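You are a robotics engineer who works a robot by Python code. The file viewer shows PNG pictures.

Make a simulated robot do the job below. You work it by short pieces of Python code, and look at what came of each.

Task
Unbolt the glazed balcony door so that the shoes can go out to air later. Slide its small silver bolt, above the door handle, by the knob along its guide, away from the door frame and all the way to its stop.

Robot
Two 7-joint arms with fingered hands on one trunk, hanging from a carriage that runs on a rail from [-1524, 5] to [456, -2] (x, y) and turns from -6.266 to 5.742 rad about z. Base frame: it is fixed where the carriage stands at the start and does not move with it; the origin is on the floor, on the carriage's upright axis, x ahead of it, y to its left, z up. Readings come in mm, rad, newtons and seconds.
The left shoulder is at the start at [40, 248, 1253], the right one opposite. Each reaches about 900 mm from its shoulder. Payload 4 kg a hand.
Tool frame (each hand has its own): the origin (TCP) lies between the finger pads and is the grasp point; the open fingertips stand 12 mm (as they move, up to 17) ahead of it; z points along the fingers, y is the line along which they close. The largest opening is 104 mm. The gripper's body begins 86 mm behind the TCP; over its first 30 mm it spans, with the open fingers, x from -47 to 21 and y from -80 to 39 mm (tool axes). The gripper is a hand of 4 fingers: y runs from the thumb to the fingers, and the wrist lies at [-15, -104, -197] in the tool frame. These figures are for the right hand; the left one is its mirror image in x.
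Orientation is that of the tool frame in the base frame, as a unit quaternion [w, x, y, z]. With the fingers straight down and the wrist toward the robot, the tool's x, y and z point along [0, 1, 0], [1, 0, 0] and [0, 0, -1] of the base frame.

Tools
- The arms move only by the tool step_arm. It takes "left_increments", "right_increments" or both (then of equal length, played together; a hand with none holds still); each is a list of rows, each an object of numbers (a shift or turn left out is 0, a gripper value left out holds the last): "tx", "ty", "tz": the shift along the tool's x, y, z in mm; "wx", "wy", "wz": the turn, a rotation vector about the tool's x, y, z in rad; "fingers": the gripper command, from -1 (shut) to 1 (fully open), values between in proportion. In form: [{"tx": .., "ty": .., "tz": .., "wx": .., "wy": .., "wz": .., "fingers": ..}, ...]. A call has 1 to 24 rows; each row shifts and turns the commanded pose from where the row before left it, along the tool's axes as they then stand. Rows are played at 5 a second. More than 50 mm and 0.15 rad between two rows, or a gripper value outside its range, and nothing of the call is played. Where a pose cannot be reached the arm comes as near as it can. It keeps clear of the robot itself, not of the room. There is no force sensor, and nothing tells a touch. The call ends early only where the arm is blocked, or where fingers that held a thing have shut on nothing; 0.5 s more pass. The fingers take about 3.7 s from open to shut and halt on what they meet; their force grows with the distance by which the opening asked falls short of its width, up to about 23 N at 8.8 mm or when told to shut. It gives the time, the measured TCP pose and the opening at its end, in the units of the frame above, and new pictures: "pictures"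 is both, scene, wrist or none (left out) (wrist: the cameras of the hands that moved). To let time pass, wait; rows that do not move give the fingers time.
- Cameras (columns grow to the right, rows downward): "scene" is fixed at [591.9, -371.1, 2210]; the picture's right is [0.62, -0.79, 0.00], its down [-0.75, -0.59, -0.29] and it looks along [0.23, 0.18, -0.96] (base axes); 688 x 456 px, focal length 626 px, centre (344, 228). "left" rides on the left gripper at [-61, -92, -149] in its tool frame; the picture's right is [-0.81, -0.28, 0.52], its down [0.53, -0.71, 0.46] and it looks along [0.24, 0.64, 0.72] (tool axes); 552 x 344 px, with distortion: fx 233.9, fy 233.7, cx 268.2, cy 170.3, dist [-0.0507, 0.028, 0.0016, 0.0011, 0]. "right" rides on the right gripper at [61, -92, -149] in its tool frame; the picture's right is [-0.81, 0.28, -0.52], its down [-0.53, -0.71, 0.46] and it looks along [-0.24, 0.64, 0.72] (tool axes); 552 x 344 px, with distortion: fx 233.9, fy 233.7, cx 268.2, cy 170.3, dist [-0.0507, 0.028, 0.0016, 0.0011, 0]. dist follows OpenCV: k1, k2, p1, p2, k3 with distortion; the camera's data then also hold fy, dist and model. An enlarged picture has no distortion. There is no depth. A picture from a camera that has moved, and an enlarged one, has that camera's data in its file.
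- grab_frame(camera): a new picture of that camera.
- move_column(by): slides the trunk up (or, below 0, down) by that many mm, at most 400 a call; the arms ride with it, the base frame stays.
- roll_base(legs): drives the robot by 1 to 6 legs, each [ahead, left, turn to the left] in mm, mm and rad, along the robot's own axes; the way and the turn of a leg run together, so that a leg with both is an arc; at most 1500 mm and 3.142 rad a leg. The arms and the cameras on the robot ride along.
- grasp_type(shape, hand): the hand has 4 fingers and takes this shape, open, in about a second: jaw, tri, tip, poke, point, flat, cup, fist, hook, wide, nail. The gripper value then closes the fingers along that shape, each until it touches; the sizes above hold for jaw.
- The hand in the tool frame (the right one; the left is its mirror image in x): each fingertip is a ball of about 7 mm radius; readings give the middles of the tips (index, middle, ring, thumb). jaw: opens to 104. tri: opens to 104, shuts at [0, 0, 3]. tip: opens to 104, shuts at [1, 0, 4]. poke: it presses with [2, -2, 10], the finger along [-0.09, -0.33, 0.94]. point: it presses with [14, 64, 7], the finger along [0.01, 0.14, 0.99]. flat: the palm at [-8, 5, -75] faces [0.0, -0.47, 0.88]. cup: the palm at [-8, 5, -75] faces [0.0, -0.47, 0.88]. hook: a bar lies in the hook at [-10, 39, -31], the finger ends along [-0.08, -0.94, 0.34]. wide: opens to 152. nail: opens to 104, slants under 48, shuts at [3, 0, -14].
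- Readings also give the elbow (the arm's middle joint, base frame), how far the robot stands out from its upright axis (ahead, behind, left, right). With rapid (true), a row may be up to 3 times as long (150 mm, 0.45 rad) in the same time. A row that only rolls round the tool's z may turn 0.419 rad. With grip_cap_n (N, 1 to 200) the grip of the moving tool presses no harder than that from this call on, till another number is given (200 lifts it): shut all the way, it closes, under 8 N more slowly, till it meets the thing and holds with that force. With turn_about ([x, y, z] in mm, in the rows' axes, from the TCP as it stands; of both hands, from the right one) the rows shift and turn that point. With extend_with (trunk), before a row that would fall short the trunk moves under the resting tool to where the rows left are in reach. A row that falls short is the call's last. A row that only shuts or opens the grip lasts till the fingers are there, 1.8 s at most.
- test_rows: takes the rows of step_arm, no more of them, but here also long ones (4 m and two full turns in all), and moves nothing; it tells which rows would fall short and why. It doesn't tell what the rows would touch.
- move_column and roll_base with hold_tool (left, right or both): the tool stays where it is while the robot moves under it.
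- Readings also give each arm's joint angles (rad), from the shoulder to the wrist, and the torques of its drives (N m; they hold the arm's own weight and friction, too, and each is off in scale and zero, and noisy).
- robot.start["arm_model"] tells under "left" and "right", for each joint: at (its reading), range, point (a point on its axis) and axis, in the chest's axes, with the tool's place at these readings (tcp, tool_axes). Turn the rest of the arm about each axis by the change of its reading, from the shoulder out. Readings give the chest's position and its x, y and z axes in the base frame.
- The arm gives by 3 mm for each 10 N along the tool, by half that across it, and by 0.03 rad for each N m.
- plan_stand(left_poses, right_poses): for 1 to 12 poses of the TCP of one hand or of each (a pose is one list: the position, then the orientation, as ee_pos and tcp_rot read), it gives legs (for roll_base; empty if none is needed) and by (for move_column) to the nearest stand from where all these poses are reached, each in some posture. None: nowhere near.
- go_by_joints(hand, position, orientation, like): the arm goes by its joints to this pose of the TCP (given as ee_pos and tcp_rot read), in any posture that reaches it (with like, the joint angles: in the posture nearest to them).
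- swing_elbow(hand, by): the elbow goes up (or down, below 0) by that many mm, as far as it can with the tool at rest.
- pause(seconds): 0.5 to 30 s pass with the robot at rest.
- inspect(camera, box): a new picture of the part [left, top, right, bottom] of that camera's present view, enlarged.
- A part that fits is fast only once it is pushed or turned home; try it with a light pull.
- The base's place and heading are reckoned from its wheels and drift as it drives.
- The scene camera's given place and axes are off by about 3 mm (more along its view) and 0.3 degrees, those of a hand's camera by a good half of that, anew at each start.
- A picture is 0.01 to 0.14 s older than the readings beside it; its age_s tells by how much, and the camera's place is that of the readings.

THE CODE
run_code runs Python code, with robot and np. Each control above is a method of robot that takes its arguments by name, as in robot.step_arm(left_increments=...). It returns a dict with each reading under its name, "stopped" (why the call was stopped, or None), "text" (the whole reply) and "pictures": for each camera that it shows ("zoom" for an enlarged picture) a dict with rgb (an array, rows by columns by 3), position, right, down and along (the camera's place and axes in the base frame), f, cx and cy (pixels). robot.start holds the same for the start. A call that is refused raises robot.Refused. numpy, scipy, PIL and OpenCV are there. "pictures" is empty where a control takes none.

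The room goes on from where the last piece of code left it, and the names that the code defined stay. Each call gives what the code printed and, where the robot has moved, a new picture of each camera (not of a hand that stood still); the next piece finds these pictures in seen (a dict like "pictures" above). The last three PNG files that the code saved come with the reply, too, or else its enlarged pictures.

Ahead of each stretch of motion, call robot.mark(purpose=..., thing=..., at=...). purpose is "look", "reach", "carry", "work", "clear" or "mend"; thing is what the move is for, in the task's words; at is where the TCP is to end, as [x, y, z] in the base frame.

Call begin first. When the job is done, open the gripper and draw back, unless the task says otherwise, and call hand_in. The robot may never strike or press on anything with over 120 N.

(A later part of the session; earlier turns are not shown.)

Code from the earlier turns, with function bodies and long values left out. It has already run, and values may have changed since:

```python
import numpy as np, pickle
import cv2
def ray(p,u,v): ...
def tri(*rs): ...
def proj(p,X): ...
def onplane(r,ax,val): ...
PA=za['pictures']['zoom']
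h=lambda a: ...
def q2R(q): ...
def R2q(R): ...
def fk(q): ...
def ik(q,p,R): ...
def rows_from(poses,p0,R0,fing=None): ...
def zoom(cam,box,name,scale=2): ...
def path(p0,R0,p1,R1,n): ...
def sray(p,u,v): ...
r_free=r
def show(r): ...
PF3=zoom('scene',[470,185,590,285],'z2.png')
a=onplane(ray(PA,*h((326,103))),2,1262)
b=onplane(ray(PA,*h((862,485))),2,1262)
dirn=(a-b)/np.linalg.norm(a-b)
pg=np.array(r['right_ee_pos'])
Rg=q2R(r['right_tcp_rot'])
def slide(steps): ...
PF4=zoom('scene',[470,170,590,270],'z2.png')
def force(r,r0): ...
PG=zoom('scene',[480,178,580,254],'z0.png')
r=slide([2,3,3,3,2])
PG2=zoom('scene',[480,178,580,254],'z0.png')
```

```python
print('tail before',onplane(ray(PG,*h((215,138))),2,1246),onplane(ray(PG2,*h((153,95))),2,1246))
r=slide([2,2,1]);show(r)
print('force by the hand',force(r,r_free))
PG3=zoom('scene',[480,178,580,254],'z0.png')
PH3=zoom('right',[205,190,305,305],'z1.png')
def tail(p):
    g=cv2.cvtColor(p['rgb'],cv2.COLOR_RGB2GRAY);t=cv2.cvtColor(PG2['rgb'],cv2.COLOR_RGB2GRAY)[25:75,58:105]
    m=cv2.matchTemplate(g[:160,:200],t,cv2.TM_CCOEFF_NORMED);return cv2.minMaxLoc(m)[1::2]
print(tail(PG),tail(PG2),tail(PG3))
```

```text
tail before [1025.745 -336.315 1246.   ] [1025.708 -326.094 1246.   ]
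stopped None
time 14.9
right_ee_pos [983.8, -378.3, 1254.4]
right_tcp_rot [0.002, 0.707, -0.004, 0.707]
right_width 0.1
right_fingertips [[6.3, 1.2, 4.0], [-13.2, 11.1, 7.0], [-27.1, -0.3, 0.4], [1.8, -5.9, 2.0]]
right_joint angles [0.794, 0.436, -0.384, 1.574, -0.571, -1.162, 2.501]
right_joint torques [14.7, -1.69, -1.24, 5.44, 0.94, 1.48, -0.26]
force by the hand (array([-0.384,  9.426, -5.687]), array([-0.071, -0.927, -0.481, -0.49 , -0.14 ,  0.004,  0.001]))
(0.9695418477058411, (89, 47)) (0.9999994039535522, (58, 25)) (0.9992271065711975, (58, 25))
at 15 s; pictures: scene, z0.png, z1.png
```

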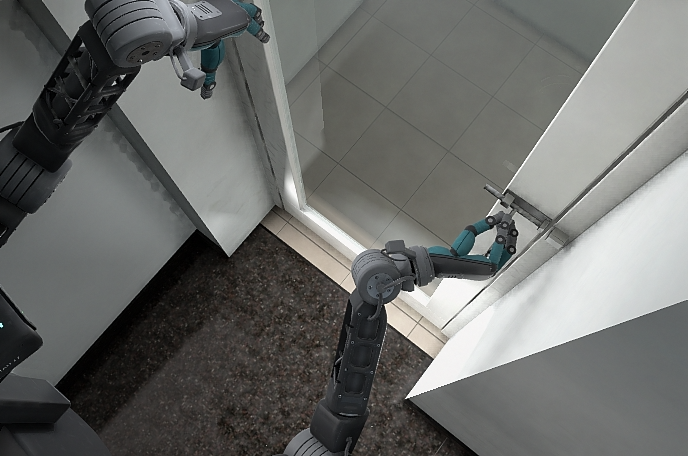

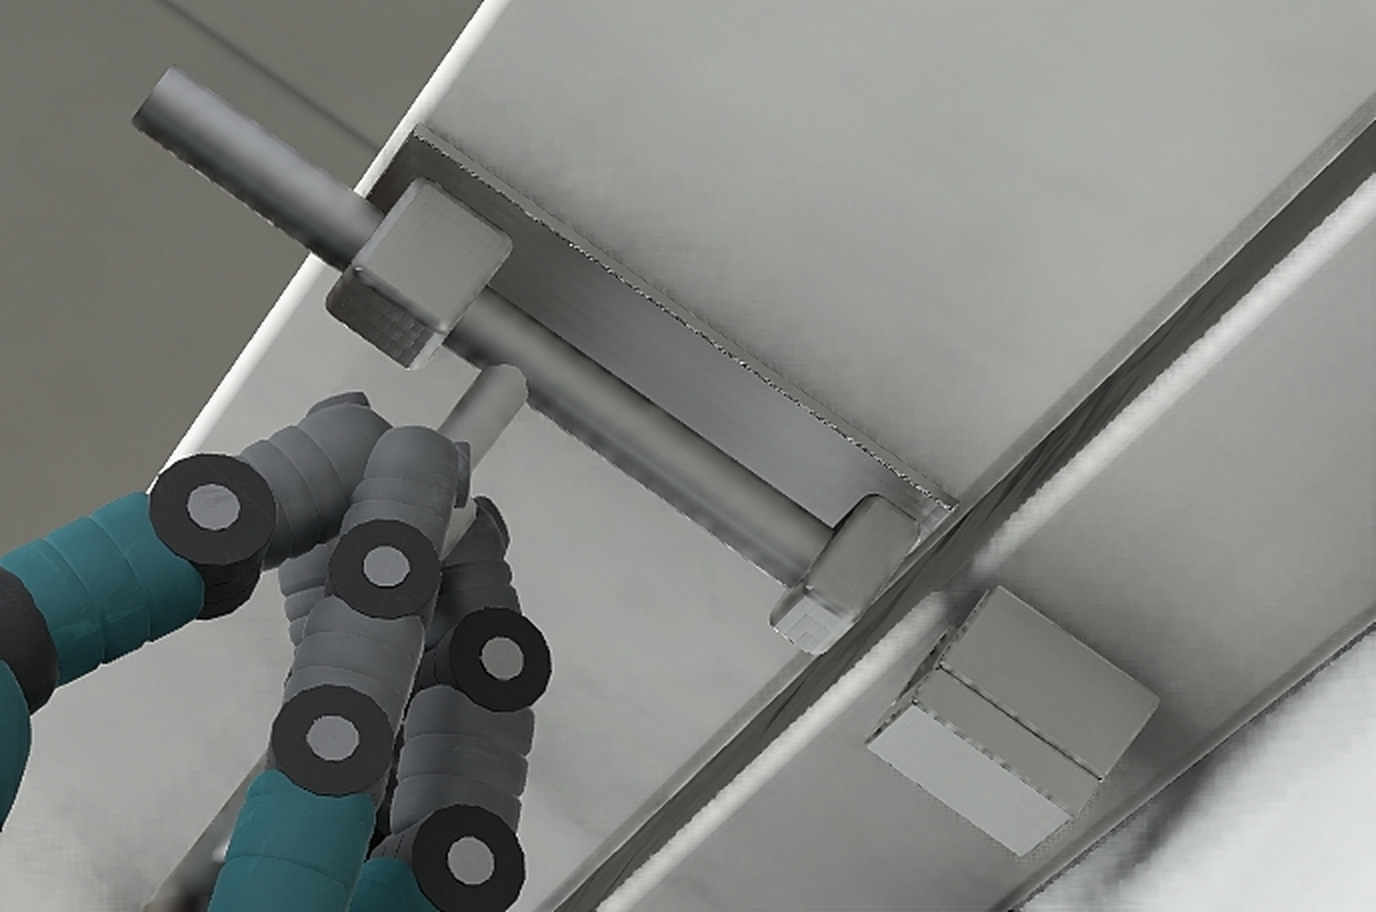

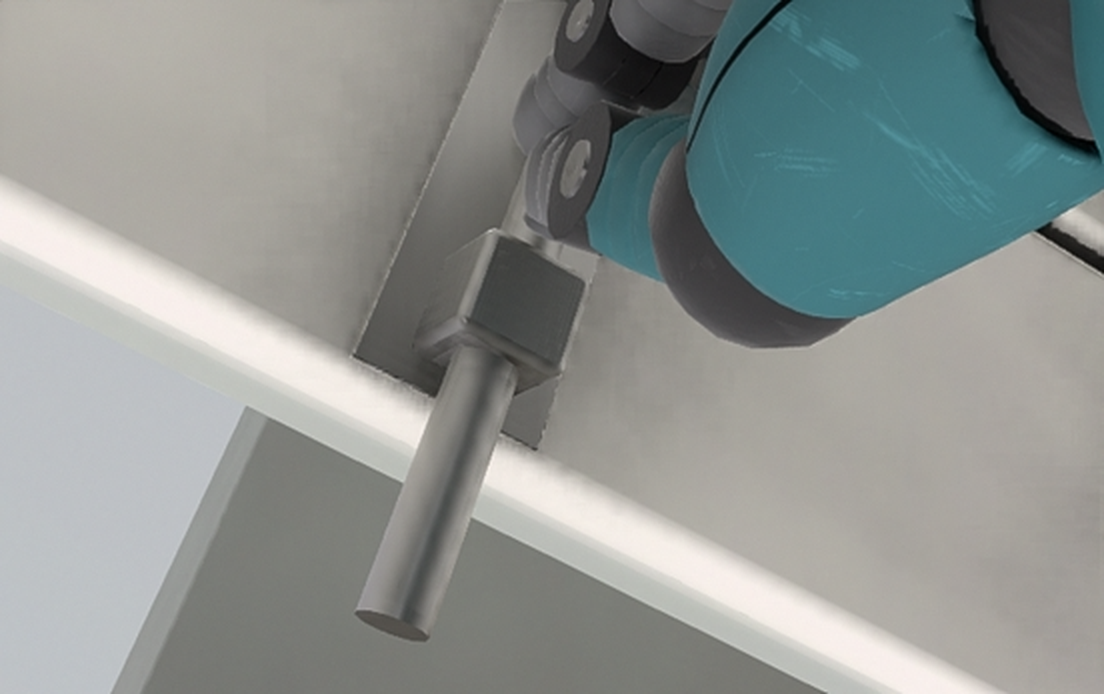

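```python
robot.mark(purpose='clear',thing='knob of the silver bolt',at=[984,-376,1256])
rows=[{'tx':3,'fingers':-0.1},{'tx':2},{'ty':0.5},{'ty':0.5},{'ty':1},{'ty':1.5},{'ty':1.5},{'ty':1}]
r=robot.step_arm(right_increments=rows,pictures='both');show(r)
PG4=zoom('scene',[480,178,580,254],'z0.png')
PH4=zoom('right',[205,170,325,305],'z1.png')
print(tail(PG4))
```

```text
stopped None
time 16.8
right_ee_pos [984.0, -376.9, 1256.4]
right_tcp_rot [-0.003, 0.706, 0.0, 0.708]
right_width 47.1
right_fingertips [[6.5, 30.8, 4.0], [-10.6, 31.3, 3.9], [-27.6, 30.6, 0.6], [0.5, -31.2, 3.0]]
right_joint angles [0.796, 0.44, -0.377, 1.576, -0.557, -1.152, 2.491]
right_joint torques [18.61, 4.31, 4.66, 5.65, -0.62, 0.76, 0.03]
(0.997962236404419, (58, 25))
at 17 s; pictures: scene, right, z0.png, z1.png
```

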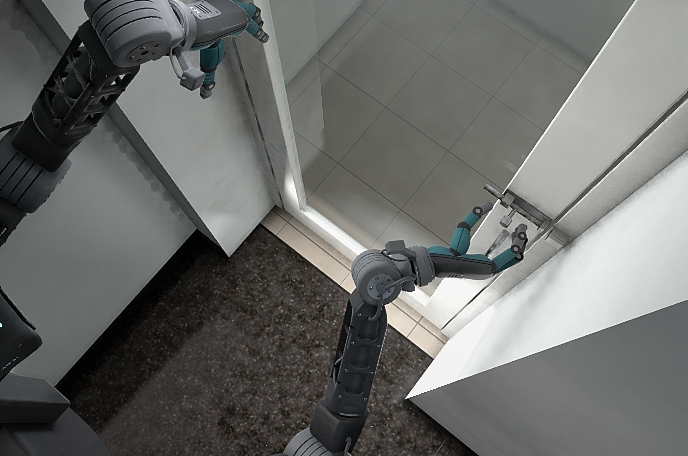

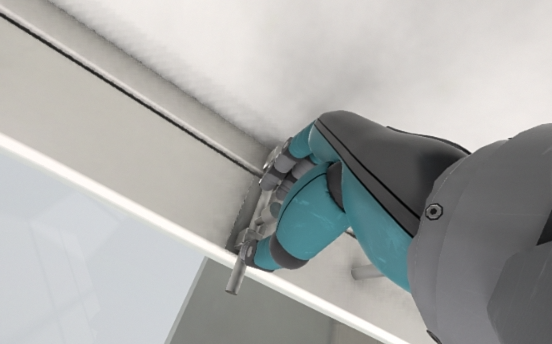

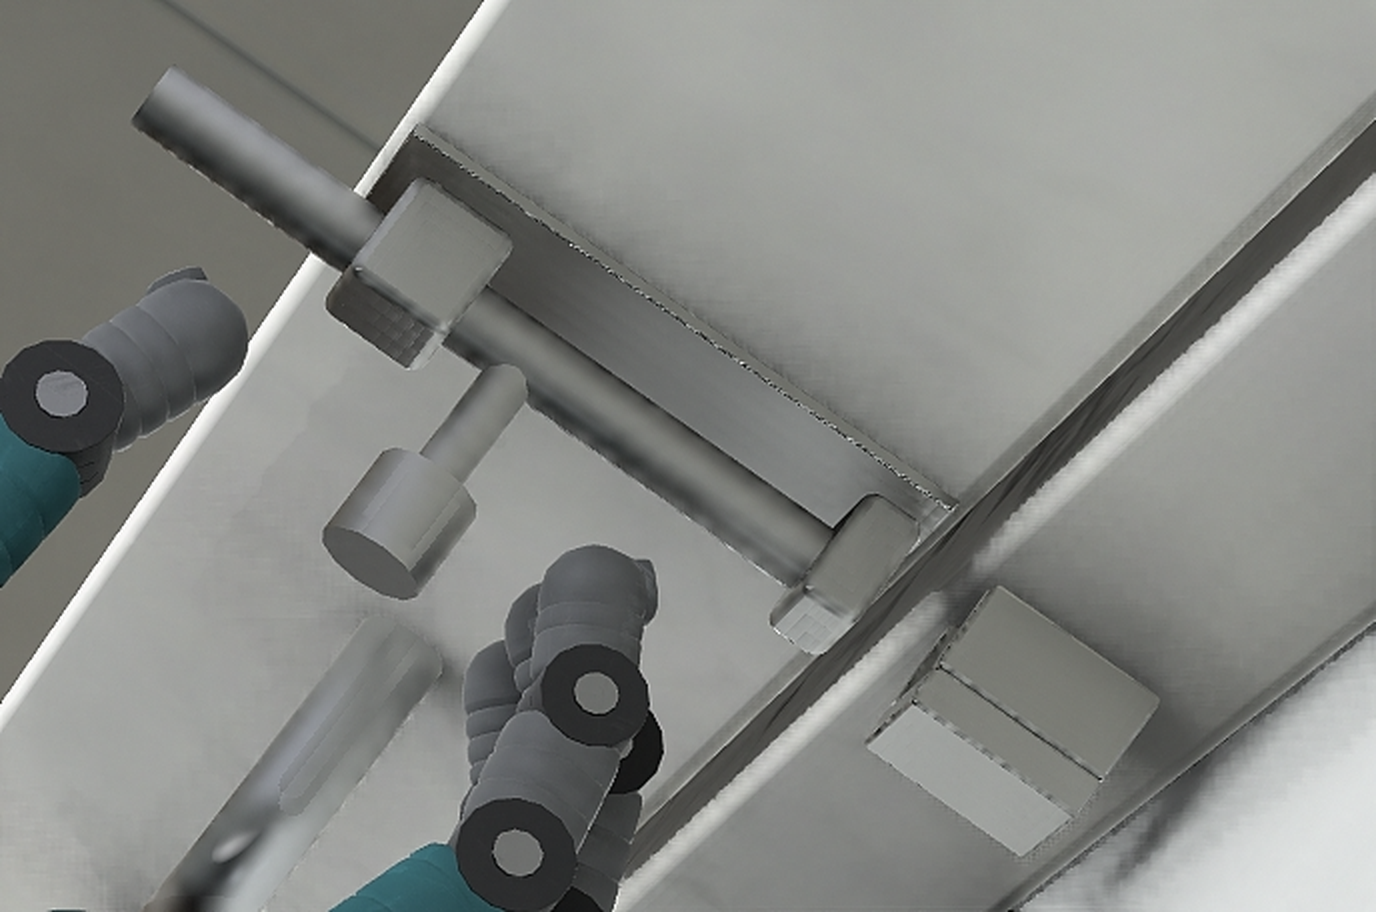

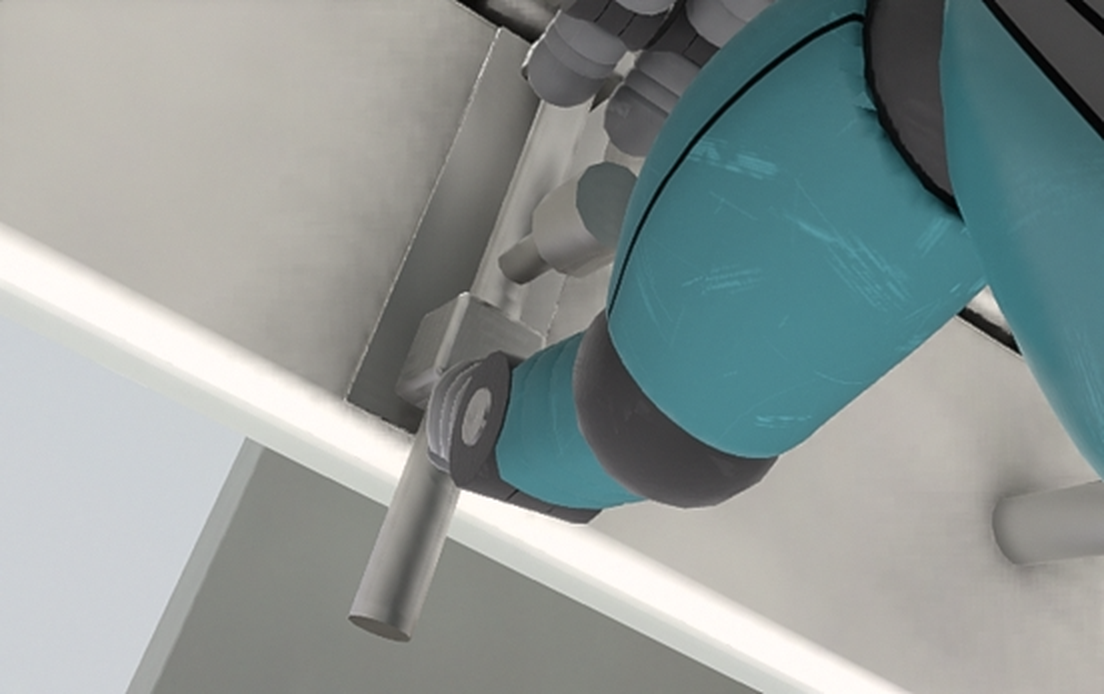

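```python
robot.mark(purpose='clear',thing='knob of the silver bolt',at=[854,-365,1256])
rows=[{'tz':-a,'ty':-b,'fingers':1} for a,b in zip([6,14,20,24,24,20,14,8],[0,0,1,3,3,3,1,1])]
r=robot.step_arm(right_increments=rows,pictures='both');show(r)
PG5=zoom('scene',[480,178,580,254],'z0.png')
u=proj(r['pictures']['right'],[1015,-395,1250])
PH5=zoom('right',[u[0]-75,u[1]-65,u[0]+75,u[1]+65],'z1.png')
print(tail(PG5))
```

```text
stopped None
time 18.7
right_ee_pos [854.9, -364.7, 1255.7]
right_tcp_rot [-0.003, 0.706, 0.0, 0.708]
right_width 98.3
right_fingertips [[6.5, 58.2, 2.9], [-10.7, 59.6, 4.7], [-28.3, 60.3, 0.7], [-0.2, -60.0, 1.1]]
right_joint angles [0.508, 0.574, -0.291, 2.098, -0.508, -1.391, 2.421]
right_joint torques [13.58, 5.14, 4.67, 4.73, -0.78, 0.66, 0.02]
(0.9975677728652954, (58, 25))
at 19 s; pictures: scene, right, z0.png, z1.png
```

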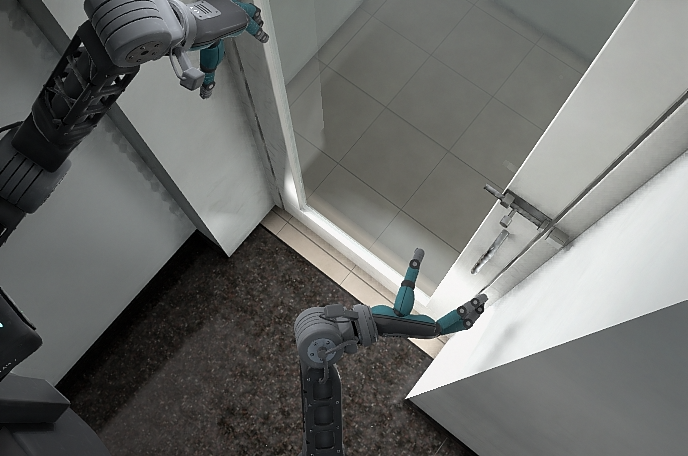

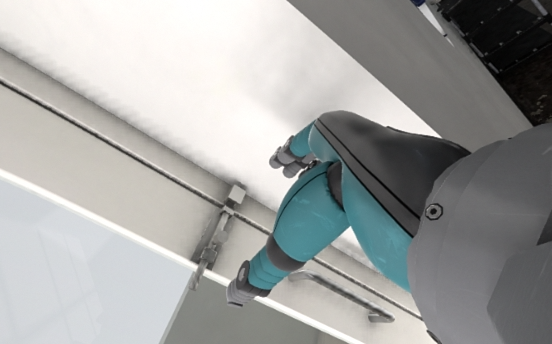

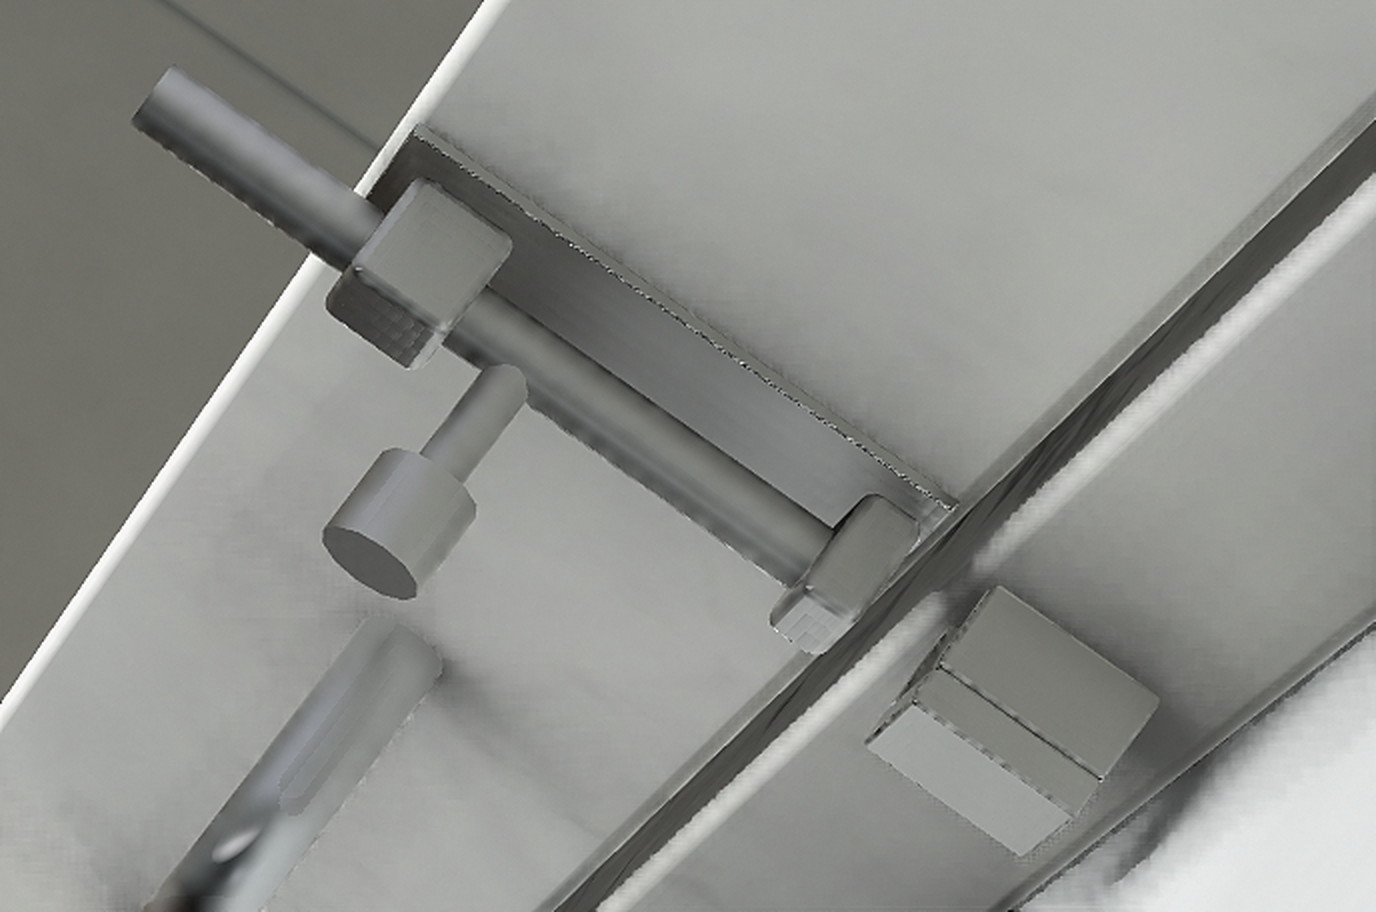

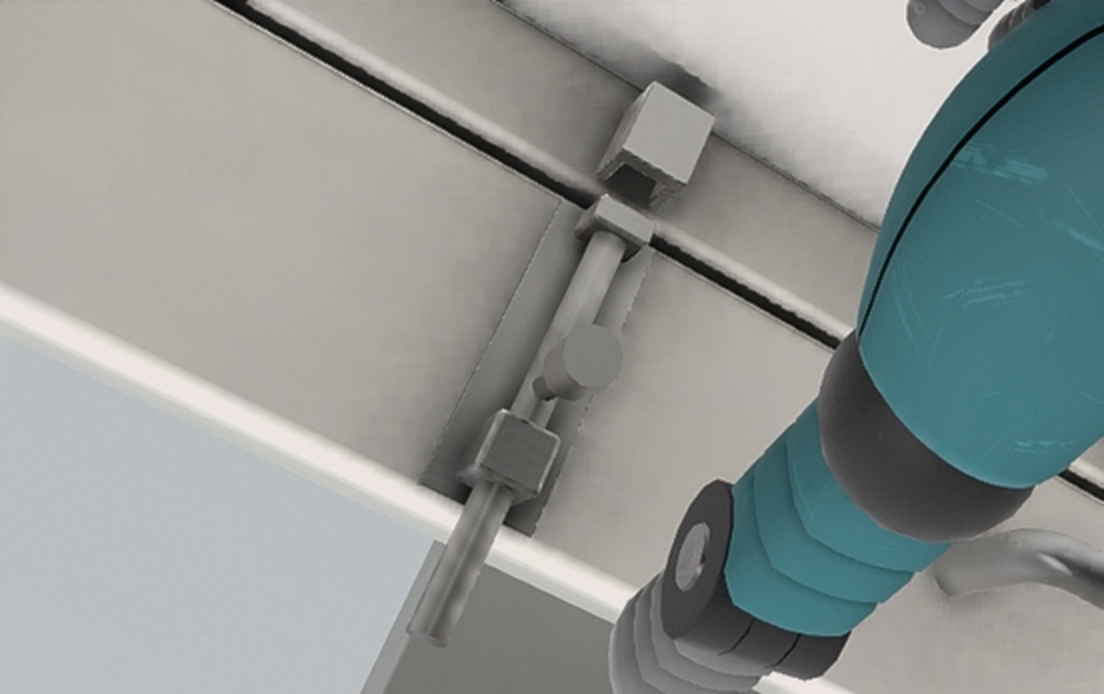

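Request:
hand_in()

```text
Handed in.
```

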